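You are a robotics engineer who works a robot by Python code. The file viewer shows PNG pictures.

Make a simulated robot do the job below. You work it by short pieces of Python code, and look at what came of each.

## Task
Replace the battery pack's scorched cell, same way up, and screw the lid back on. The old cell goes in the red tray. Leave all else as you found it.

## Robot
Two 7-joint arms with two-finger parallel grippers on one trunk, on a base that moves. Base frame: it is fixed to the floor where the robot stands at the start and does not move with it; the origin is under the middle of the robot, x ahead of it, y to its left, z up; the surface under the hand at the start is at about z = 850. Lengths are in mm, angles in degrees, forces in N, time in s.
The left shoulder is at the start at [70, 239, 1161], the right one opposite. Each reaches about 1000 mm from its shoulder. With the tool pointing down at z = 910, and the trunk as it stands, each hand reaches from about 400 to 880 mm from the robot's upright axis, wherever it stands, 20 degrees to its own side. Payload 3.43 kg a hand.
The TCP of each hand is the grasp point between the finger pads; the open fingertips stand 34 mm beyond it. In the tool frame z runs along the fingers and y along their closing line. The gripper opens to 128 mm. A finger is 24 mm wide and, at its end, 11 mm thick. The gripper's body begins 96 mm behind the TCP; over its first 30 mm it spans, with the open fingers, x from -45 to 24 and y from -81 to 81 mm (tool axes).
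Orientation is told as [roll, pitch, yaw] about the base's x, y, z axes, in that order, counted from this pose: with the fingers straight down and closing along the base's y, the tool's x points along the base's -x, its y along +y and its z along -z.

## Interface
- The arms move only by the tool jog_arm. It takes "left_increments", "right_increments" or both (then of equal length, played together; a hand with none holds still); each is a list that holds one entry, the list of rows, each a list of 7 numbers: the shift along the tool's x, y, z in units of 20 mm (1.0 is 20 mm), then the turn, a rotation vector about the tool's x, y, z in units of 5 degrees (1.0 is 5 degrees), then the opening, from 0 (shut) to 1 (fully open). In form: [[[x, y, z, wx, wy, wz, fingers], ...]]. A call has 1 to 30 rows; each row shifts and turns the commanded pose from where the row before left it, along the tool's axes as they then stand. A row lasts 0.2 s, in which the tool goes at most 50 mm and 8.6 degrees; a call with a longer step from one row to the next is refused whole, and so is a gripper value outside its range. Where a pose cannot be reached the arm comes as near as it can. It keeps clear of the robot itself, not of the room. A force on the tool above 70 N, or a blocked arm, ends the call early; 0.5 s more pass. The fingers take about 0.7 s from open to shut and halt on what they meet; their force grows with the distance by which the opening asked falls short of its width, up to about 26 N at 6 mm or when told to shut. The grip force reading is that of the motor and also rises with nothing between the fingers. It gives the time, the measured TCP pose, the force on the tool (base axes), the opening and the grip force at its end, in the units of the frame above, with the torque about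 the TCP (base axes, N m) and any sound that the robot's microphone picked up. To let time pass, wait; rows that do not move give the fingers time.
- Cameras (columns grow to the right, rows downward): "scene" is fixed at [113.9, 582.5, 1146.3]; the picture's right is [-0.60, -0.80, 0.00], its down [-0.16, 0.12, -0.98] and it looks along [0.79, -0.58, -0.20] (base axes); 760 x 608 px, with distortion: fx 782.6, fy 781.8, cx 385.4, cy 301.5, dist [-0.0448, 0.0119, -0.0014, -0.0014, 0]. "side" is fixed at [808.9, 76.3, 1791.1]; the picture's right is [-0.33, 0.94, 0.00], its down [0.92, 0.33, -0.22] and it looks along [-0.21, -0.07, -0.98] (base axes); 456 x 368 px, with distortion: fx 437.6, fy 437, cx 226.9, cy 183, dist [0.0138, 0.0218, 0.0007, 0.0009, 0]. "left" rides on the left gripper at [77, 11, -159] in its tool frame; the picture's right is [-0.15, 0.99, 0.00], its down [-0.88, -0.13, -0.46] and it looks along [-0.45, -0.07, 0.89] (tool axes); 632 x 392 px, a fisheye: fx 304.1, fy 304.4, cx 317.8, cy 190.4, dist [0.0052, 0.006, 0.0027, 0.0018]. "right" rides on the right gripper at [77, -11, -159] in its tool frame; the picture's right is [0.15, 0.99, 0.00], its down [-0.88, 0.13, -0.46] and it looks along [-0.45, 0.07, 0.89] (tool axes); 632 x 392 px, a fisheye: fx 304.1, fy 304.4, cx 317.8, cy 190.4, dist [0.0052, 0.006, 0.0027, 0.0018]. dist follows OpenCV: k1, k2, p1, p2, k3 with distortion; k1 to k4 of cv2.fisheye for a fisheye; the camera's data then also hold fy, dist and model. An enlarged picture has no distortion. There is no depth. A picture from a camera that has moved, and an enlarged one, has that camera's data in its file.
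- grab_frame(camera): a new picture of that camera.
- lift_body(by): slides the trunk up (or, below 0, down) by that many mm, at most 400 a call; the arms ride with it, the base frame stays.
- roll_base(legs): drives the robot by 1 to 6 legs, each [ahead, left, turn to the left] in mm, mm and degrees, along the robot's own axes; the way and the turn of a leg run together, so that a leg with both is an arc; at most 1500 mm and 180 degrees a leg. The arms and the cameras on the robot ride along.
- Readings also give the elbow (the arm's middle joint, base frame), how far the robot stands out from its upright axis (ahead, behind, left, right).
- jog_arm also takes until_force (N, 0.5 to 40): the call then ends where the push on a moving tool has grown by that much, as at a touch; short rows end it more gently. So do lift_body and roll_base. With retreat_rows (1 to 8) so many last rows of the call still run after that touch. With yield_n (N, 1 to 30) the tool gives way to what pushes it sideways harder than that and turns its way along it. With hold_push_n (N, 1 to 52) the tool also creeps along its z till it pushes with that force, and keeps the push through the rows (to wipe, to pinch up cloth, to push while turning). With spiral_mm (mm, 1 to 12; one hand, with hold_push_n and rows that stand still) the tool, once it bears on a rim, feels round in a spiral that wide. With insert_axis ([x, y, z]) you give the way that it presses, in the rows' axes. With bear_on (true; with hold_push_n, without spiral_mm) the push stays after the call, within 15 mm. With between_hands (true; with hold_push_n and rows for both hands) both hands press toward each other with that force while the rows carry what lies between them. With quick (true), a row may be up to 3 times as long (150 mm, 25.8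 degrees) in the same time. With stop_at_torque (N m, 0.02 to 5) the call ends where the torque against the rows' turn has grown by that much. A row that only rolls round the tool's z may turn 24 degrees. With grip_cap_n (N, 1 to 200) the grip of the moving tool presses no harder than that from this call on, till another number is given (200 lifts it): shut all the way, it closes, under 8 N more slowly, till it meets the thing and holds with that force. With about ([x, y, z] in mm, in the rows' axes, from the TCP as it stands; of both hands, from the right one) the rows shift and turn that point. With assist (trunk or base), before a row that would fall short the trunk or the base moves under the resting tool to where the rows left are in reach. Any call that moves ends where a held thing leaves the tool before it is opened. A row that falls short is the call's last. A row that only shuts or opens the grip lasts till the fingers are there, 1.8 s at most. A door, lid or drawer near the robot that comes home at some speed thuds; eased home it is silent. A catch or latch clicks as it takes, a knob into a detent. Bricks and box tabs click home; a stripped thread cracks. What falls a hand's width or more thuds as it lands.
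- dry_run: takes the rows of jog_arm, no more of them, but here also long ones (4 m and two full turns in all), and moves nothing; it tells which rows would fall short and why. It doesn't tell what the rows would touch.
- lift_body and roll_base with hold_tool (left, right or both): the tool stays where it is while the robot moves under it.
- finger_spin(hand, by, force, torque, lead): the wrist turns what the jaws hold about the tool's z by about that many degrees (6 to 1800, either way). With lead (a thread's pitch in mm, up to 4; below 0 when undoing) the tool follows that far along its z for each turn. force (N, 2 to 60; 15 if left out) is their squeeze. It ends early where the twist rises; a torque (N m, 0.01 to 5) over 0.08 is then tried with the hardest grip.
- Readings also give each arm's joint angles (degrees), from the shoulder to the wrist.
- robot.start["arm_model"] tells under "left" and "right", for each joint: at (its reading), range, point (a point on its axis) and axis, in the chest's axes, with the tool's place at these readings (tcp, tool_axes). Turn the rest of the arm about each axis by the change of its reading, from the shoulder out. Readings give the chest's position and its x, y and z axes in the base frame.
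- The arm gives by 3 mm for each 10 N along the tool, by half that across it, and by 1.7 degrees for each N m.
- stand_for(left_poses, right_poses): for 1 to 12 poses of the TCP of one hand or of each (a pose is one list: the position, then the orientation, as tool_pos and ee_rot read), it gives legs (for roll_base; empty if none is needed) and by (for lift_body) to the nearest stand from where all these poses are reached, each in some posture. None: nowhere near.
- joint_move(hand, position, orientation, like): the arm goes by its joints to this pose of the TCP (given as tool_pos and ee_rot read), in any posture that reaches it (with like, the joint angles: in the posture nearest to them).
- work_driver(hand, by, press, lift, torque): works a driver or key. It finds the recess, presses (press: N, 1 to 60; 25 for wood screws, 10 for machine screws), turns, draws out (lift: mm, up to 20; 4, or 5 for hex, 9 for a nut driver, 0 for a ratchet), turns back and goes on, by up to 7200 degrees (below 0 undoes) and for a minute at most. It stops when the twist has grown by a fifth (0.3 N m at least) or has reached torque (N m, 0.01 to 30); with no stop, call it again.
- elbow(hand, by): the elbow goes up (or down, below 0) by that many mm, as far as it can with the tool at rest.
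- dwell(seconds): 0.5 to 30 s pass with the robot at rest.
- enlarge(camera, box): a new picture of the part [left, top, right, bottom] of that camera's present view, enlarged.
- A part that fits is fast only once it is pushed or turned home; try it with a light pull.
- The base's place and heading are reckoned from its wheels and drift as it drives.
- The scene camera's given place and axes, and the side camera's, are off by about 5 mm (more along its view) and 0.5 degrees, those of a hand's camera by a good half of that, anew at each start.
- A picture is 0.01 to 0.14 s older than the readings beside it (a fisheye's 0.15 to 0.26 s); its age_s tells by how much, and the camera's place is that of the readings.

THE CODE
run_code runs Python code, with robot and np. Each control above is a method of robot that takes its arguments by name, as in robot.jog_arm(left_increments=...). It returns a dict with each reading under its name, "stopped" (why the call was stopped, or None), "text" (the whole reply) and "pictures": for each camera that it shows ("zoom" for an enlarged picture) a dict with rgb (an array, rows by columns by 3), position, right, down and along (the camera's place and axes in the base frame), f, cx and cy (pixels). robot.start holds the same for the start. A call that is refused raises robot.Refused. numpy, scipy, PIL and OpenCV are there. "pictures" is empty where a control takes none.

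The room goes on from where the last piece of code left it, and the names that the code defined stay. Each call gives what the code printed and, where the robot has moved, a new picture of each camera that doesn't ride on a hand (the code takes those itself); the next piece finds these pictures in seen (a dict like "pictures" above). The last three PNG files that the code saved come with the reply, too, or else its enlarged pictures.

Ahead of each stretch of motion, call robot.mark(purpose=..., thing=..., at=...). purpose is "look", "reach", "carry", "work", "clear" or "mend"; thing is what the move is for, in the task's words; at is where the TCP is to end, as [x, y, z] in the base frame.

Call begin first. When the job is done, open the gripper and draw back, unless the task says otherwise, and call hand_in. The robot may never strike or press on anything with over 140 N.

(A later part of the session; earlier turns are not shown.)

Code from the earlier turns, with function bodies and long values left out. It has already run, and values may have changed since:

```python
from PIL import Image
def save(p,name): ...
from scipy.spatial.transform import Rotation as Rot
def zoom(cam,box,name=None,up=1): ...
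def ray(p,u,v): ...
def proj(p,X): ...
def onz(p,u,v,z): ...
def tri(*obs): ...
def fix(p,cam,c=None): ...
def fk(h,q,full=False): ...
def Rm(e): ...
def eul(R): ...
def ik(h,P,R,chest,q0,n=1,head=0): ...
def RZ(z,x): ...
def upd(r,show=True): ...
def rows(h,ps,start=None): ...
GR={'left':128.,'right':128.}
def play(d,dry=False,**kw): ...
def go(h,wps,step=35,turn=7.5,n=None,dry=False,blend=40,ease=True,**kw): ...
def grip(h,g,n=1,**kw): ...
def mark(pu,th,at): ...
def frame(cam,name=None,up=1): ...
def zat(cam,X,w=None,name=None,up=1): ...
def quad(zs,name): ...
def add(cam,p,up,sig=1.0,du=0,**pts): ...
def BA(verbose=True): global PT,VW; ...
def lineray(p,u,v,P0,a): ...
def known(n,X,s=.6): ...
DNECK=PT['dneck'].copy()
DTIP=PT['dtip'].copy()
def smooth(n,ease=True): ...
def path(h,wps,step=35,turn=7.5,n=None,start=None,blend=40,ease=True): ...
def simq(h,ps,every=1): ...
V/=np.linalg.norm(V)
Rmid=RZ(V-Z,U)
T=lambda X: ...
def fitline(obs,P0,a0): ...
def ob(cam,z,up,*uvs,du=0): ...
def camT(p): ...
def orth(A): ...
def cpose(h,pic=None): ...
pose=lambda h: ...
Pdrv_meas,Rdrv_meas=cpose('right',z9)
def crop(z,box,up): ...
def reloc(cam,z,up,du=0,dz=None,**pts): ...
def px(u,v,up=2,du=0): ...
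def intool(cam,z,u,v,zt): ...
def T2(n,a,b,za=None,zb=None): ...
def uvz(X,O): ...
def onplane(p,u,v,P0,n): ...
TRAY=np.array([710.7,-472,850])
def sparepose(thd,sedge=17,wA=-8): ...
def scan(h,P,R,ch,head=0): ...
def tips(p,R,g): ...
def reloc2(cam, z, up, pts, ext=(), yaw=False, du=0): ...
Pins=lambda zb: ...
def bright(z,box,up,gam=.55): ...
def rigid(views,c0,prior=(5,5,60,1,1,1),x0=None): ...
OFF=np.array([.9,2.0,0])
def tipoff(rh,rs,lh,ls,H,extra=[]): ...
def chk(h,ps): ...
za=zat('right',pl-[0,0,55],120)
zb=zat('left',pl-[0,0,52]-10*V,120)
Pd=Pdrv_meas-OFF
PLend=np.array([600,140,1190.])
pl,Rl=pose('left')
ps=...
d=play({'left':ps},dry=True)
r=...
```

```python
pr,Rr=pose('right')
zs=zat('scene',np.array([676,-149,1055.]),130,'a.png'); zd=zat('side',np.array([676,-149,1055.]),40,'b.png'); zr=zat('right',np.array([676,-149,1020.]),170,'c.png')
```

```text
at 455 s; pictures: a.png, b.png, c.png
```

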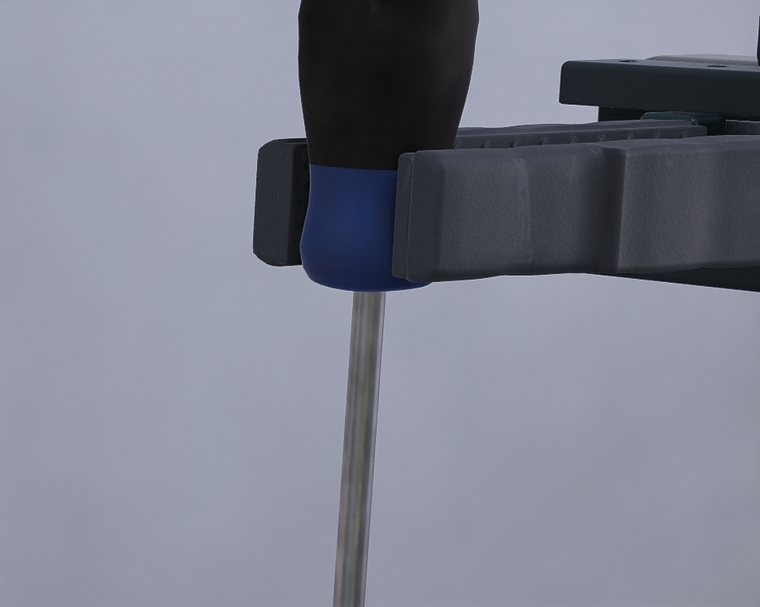

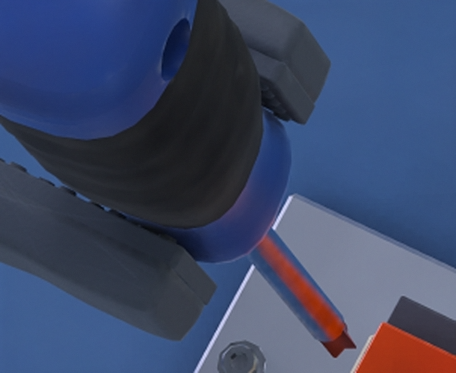

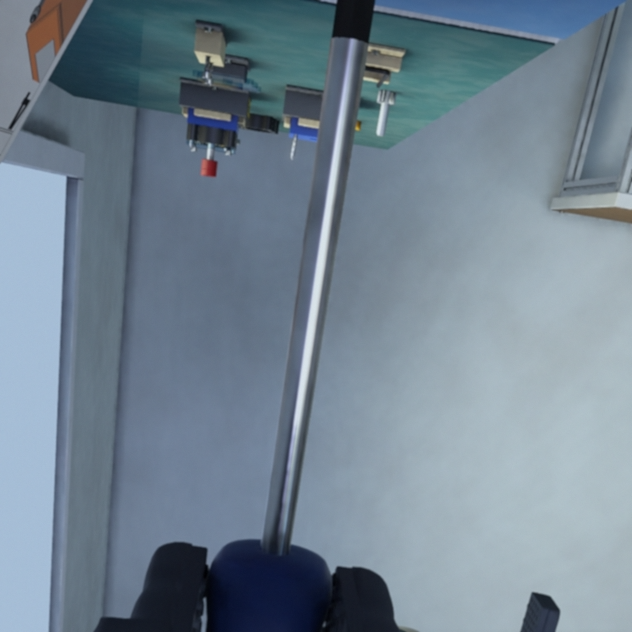

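```python
fs=fix(zs,'scene'); fr_=fix(zr,'right'); fd=fix(zd,'side')
def plane(pic,a,b):
    o,d1=ray(pic,*a); _,d2=ray(pic,*b); n=np.cross(d1,d2); return o,n/np.linalg.norm(n)
o1,n1=plane(fs,(369,295),(349,600)); o2,n2=plane(fr_,(276.5,548),(349,42))
ax=np.cross(n1,n2); ax/=np.linalg.norm(ax); ax*=-np.sign(ax[2])
X=onplane(fs,369.5,286,o2,n2)
print('axis world',ax,'tool',Rr.T@ax,'front of handle',X,Rr.T@(X-OFF-pr))
tipw=onplane(fd,345,349,o1,n1); print('tip',tipw,Rr.T@(tipw-OFF-pr), (tipw-X)/np.linalg.norm(tipw-X))
d0=(DTIP-DNECK); print(np.linalg.norm(d0), d0/np.linalg.norm(d0), Rdrv_meas.T@(DNECK-Pdrv_meas), Rdrv_meas.T@(DTIP-Pdrv_meas))
```

```text
axis world [ 0.01 -0.01 -1.  ] tool [ 1.   -0.01 -0.01] front of handle [ 676.67 -147.02 1058.54] [16.18  0.9  26.95]
tip [ 678.59 -149.27  953.86] [120.85  -1.43  25.08] [ 0.02 -0.02 -1.  ]
102.81740436515467 [ 0.27  0.96 -0.06] [16.62 -0.1  27.75] [119.44  -0.28  27.85]
at 455 s; pictures: none, as the robot has not moved
```

```python
Rlay=Rdrv_meas@Rot.from_rotvec(np.radians([0,-0.8,0])).as_matrix()
print(Rlay@np.array([1,0,-0.015]),TRAY)
Pd=Pdrv_meas-OFF-[0,0,1.3]
mark('carry','screwdriver',Pd)
ps=path('right',[(np.array([775,-330,1020.]),Rmid,None),(Pd+[0,0,40],Rlay,None),(Pd+[0,0,9],Rlay,None,16)],step=35,turn=7.8)
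chk('right',ps)
for q,Q,g in ps[-10:]:
    print(q.round(0),'tip',(q+Q@np.array([121,0,25.])).round(0),'butt',(q+Q@np.array([-85,0,28.])).round(0))
d=play({'right':ps},dry=True)
if 'every row is in reach' in d['text'] and len(ps)<=30:
    r=play({'right':ps})
    frame('right','a.png',2)
```

```text
[ 0.27  0.96 -0.06] [ 710.7 -472.   850. ]
right 29 max step 17.6 max turn 7.6
[ 857. -387.  972.] tip [ 951. -307.  961.] butt [ 785. -428.  937.]
[ 870. -396.  964.] tip [ 954. -307.  952.] butt [ 805. -447.  930.]
[ 883. -405.  957.] tip [ 957. -308.  941.] butt [ 825. -465.  923.]
[ 896. -415.  949.] tip [ 960. -311.  929.] butt [ 846. -482.  918.]
[ 909. -424.  941.] tip [ 961. -314.  917.] butt [ 868. -498.  913.]
[ 922. -433.  934.] tip [ 963. -320.  904.] butt [ 891. -513.  909.]
[ 930. -438.  923.] tip [ 964. -324.  890.] butt [ 905. -521.  901.]
[ 931. -439.  911.] tip [ 964. -325.  877.] butt [ 908. -523.  889.]
[ 931. -439.  902.] tip [ 964. -325.  868.] butt [ 908. -523.  880.]
[ 931. -439.  897.] tip [ 964. -325.  863.] butt [ 908. -523.  876.]
29 rows; every row is in reach
stopped: None clock 461.8
  > right joints allow a turn about the tool's z of: [220.0, -120.0]
  right [ 931.6 -438.2  896.1] [   0.1   -4.1 -105.7] [0.5 1.1 0.5] [0.02 0.01 0.01] 26.5 26.4 [  80.7   36.4 -102.3   57.5  -90.4   73.2  -51.7]
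at 462 s; pictures: scene, side, a.png
```

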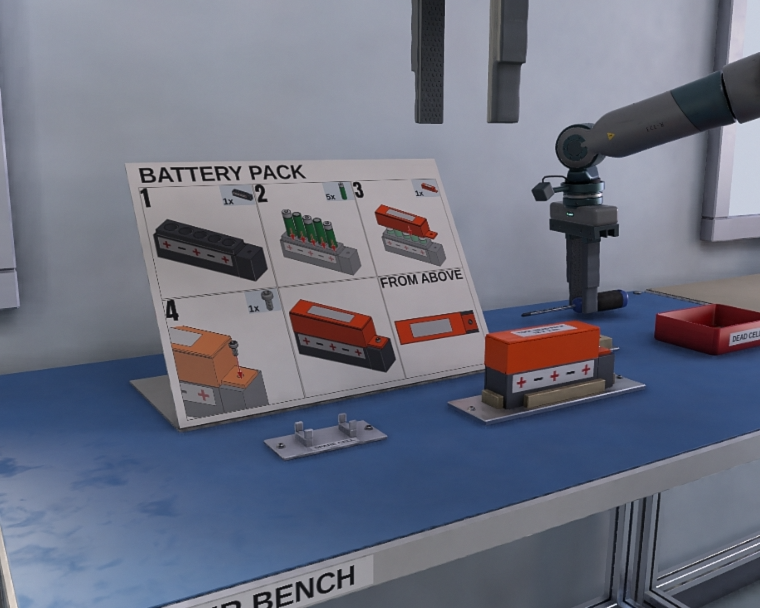

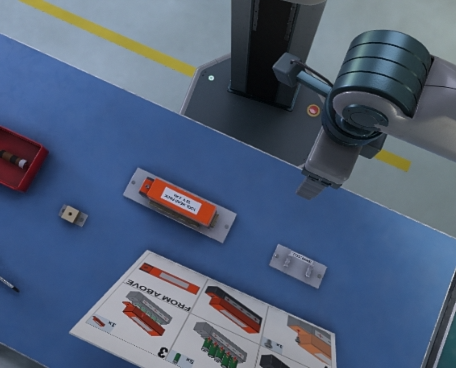

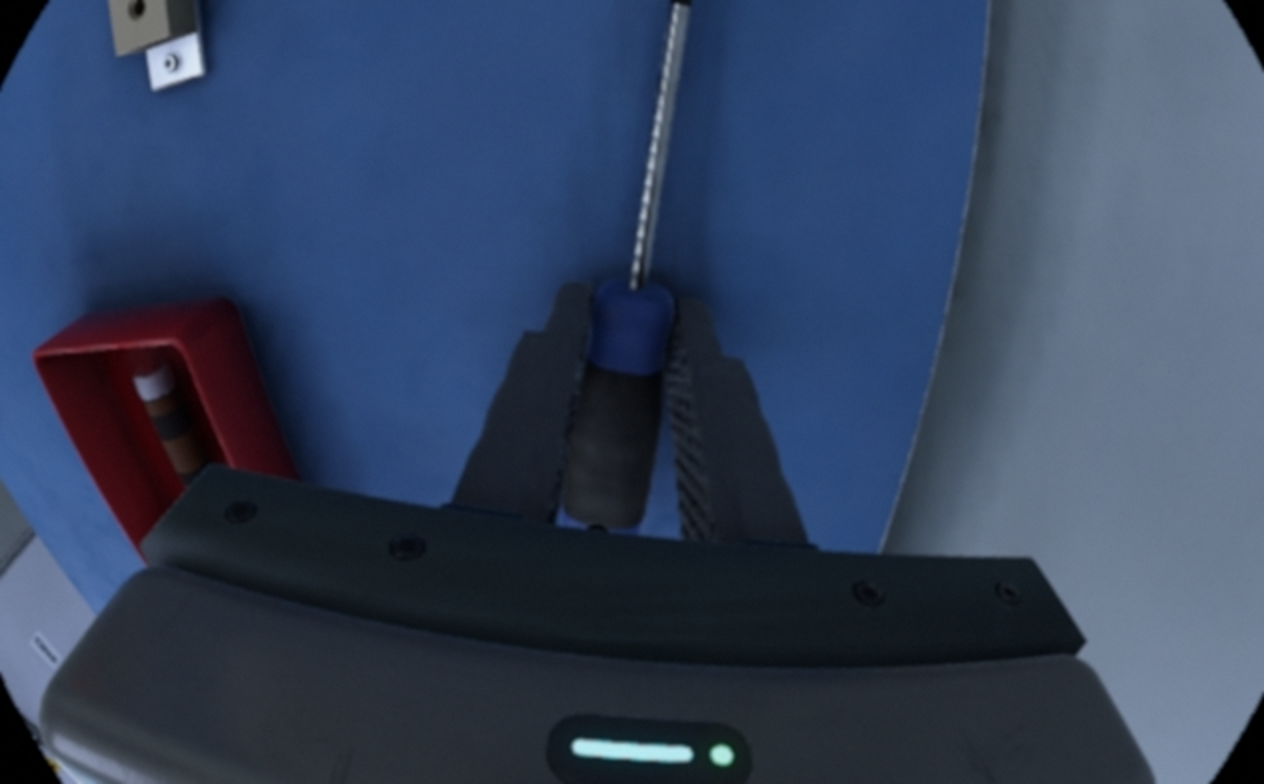

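```python
pr,Rr=pose('right')
r=go('right',[(pr-[0,0,13],None,None)],n=10,ease=False,until_force=3)
za=zat('scene',DNECK,130,'a.png')
```

```text
stopped: stopped in row 10 (right hand): the force on the tool changed by as much as was asked; the commanded pose now lies on the row's line, as far along as the tool got clock 464.5
  > right joints allow a turn about the tool's z of: [220.0, -120.0]
  > stopped in row 10 (right hand): the force on the tool changed by as much as was asked; the commanded pose now lies on the row's line, as far along as the tool got
  right [ 932.2 -439.   887.5] [   0.    -4.2 -105.8] [-1.  -1.3  1.1] [-0.02  0.02  0.  ] 26.5 25.7 [  79.8   35.9 -102.2   56.4  -90.4   72.6  -52.2]
at 464 s; pictures: scene, side, a.png
```

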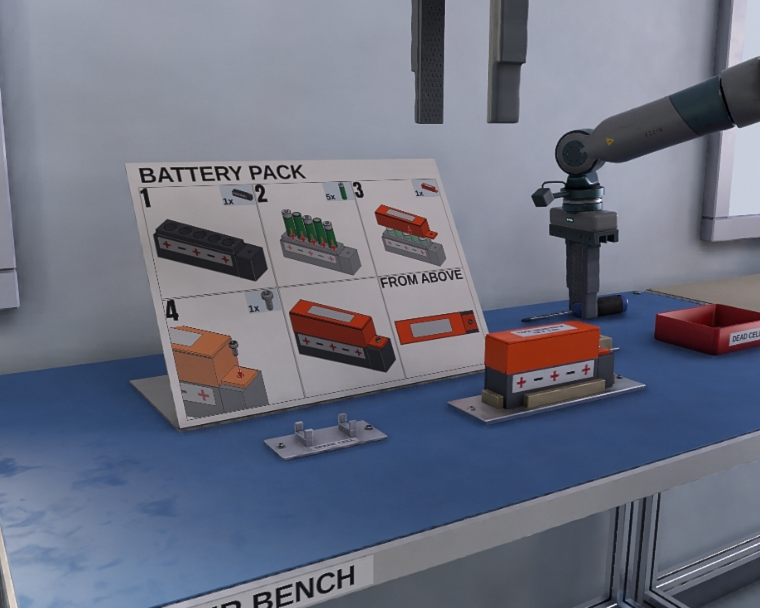

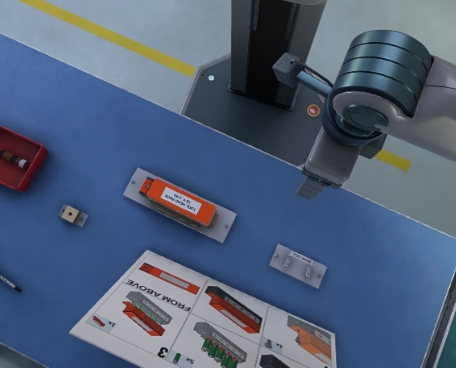

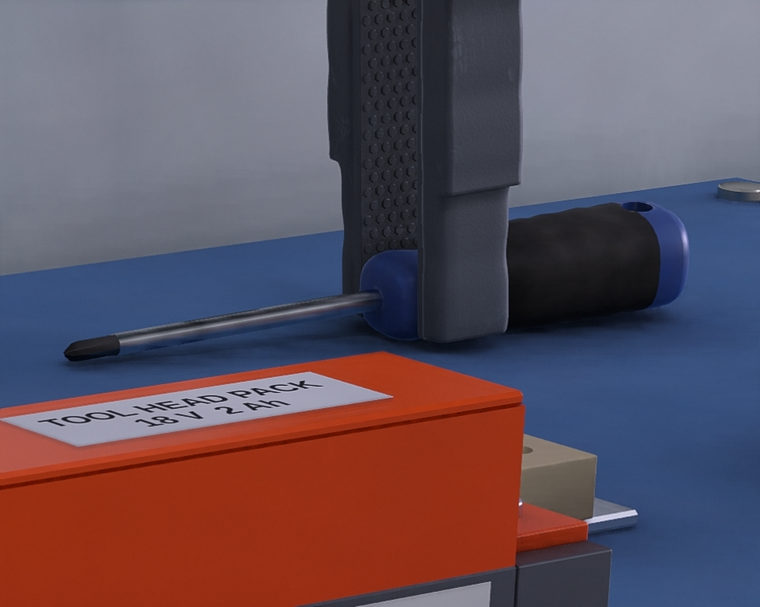

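```python
pr,Rr=pose('right')
PRend=np.array([760,-400,1110.])
mark('clear','screwdriver',PRend)
GR['right']=50
ps=[(pr,Rr,30),(pr,Rr,37),(pr,Rr,44),(pr+[0,0,1],Rr,50)]+path('right',[(pr+[0,0,55],None,56,22),(PRend,Rm([0,0,-90]) if True else None,90)],step=36,start=(pr+[0,0,1],Rr))
chk('right',ps); print(eul(ps[-1][1]))
d=play({'right':ps},dry=True)
if 'every row is in reach' in d['text']:
    r=play({'right':ps})
    za=zat('scene',DNECK,130); zb=zat('side',np.array([685,-95,920.]),130); zc=zat('side',TRAY+[0,30,10],100)
    quad([za,zb],'a.png'); frame('right','b.png',2)
    s0=robot.start['pictures']
    Image.fromarray(np.hstack([s0['scene']['rgb'],np.pad(s0['side']['rgb'],((0,240),(0,0),(0,0)))])).save('c.png')
```

```text
right 16 max step 33.4 max turn 2.2
[  0.   0. -90.]
16 rows; every row is in reach
stopped: None clock 468.4
  > right joints allow a turn about the tool's z of: [210.0, -130.0]
  right [ 759.2 -400.6 1110. ] [  0.2  -0.1 -90.2] [ 0.1 -0.3 -0.3] [ 0.03  0.   -0.03] 89.2 0.0 [ 99.3  59.3 -96.9 108.6 -85.6  89.3 -40.8]
at 468 s; pictures: scene, side, a.png, b.png, c.png
```

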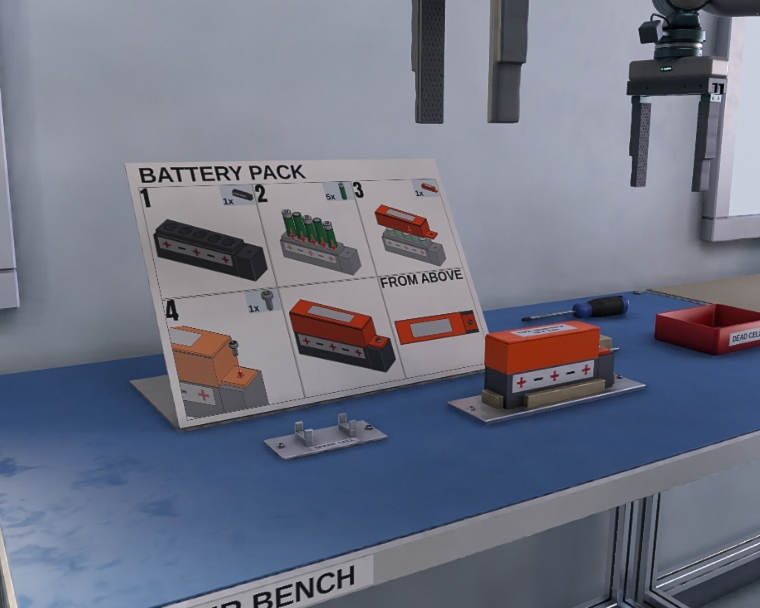

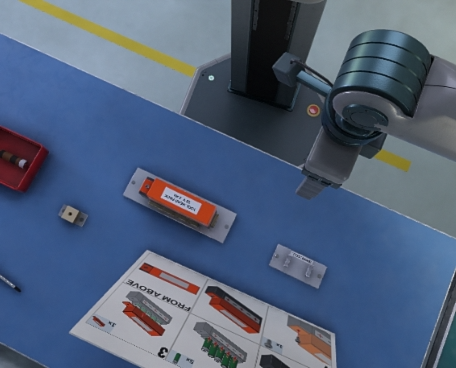

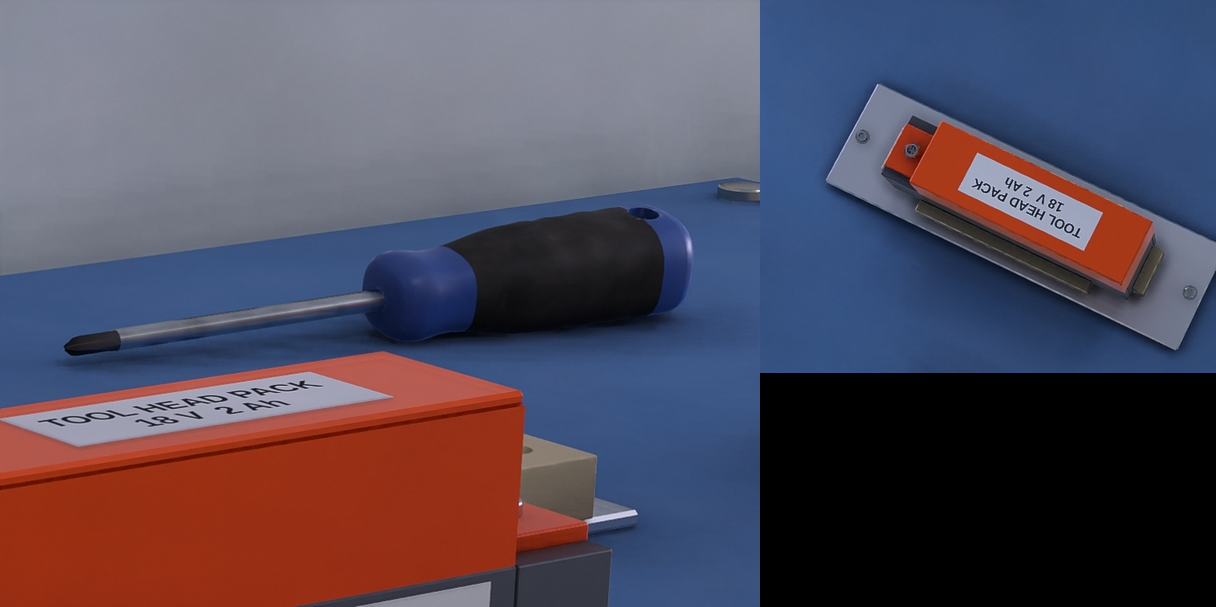

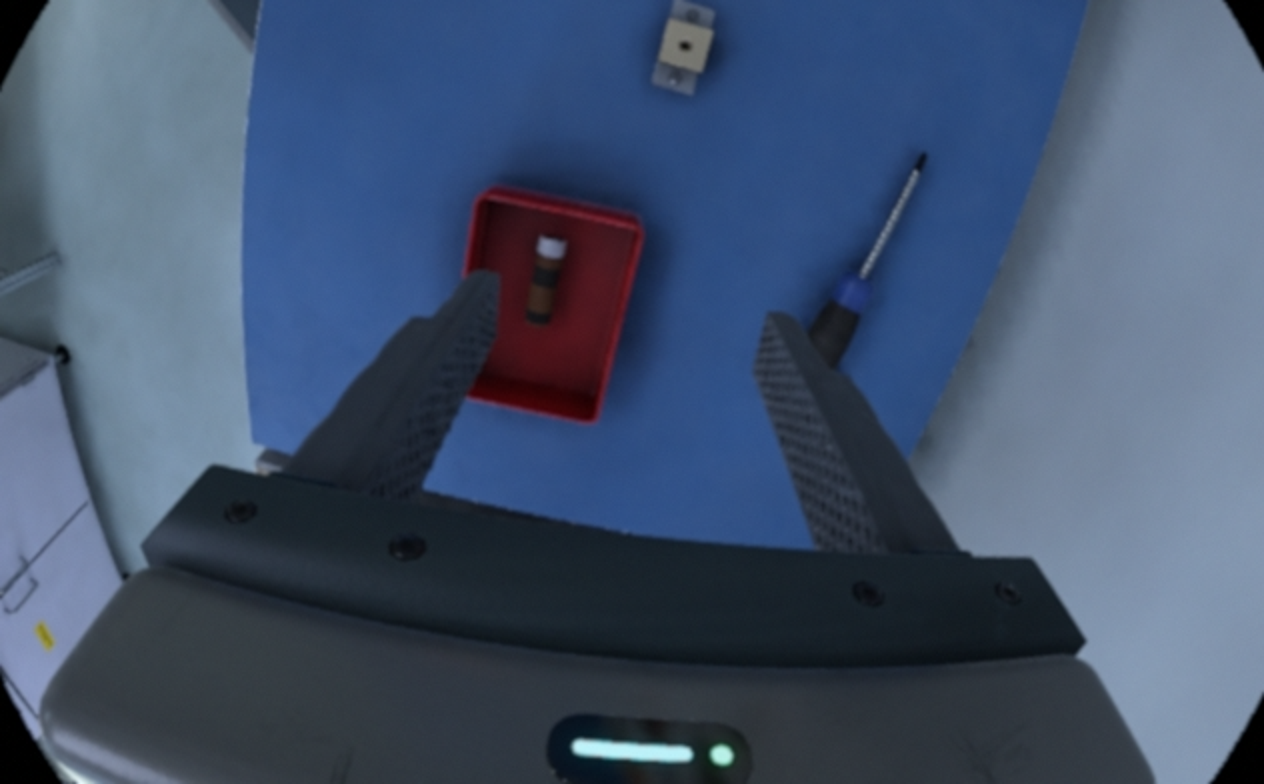

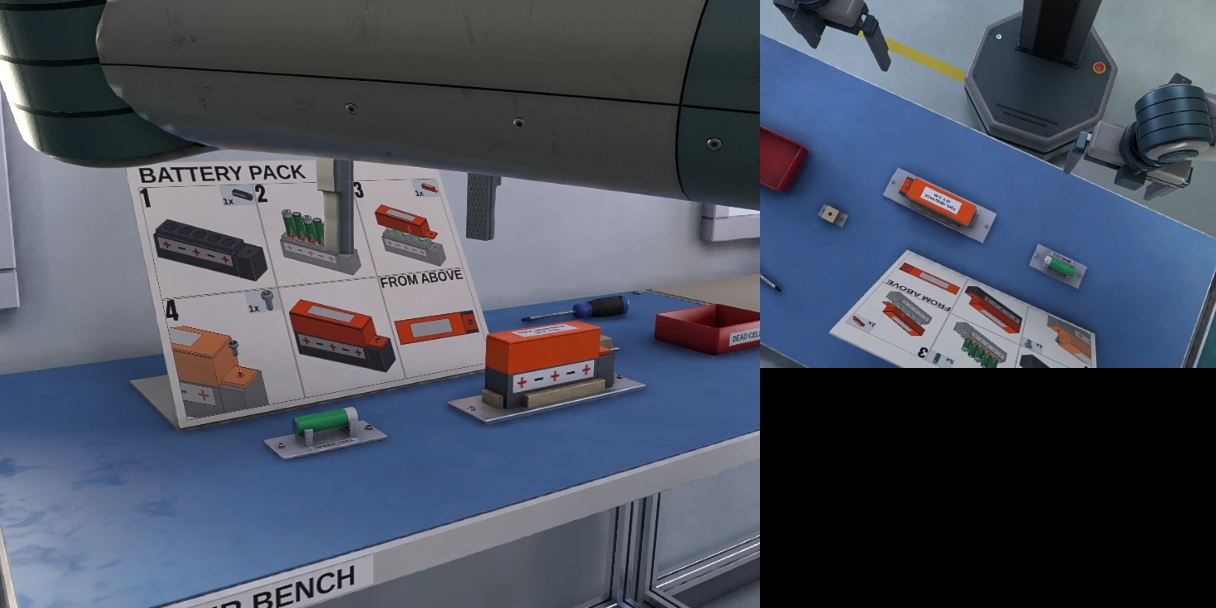

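Request:
hand_in()

```text
Handed in.
```

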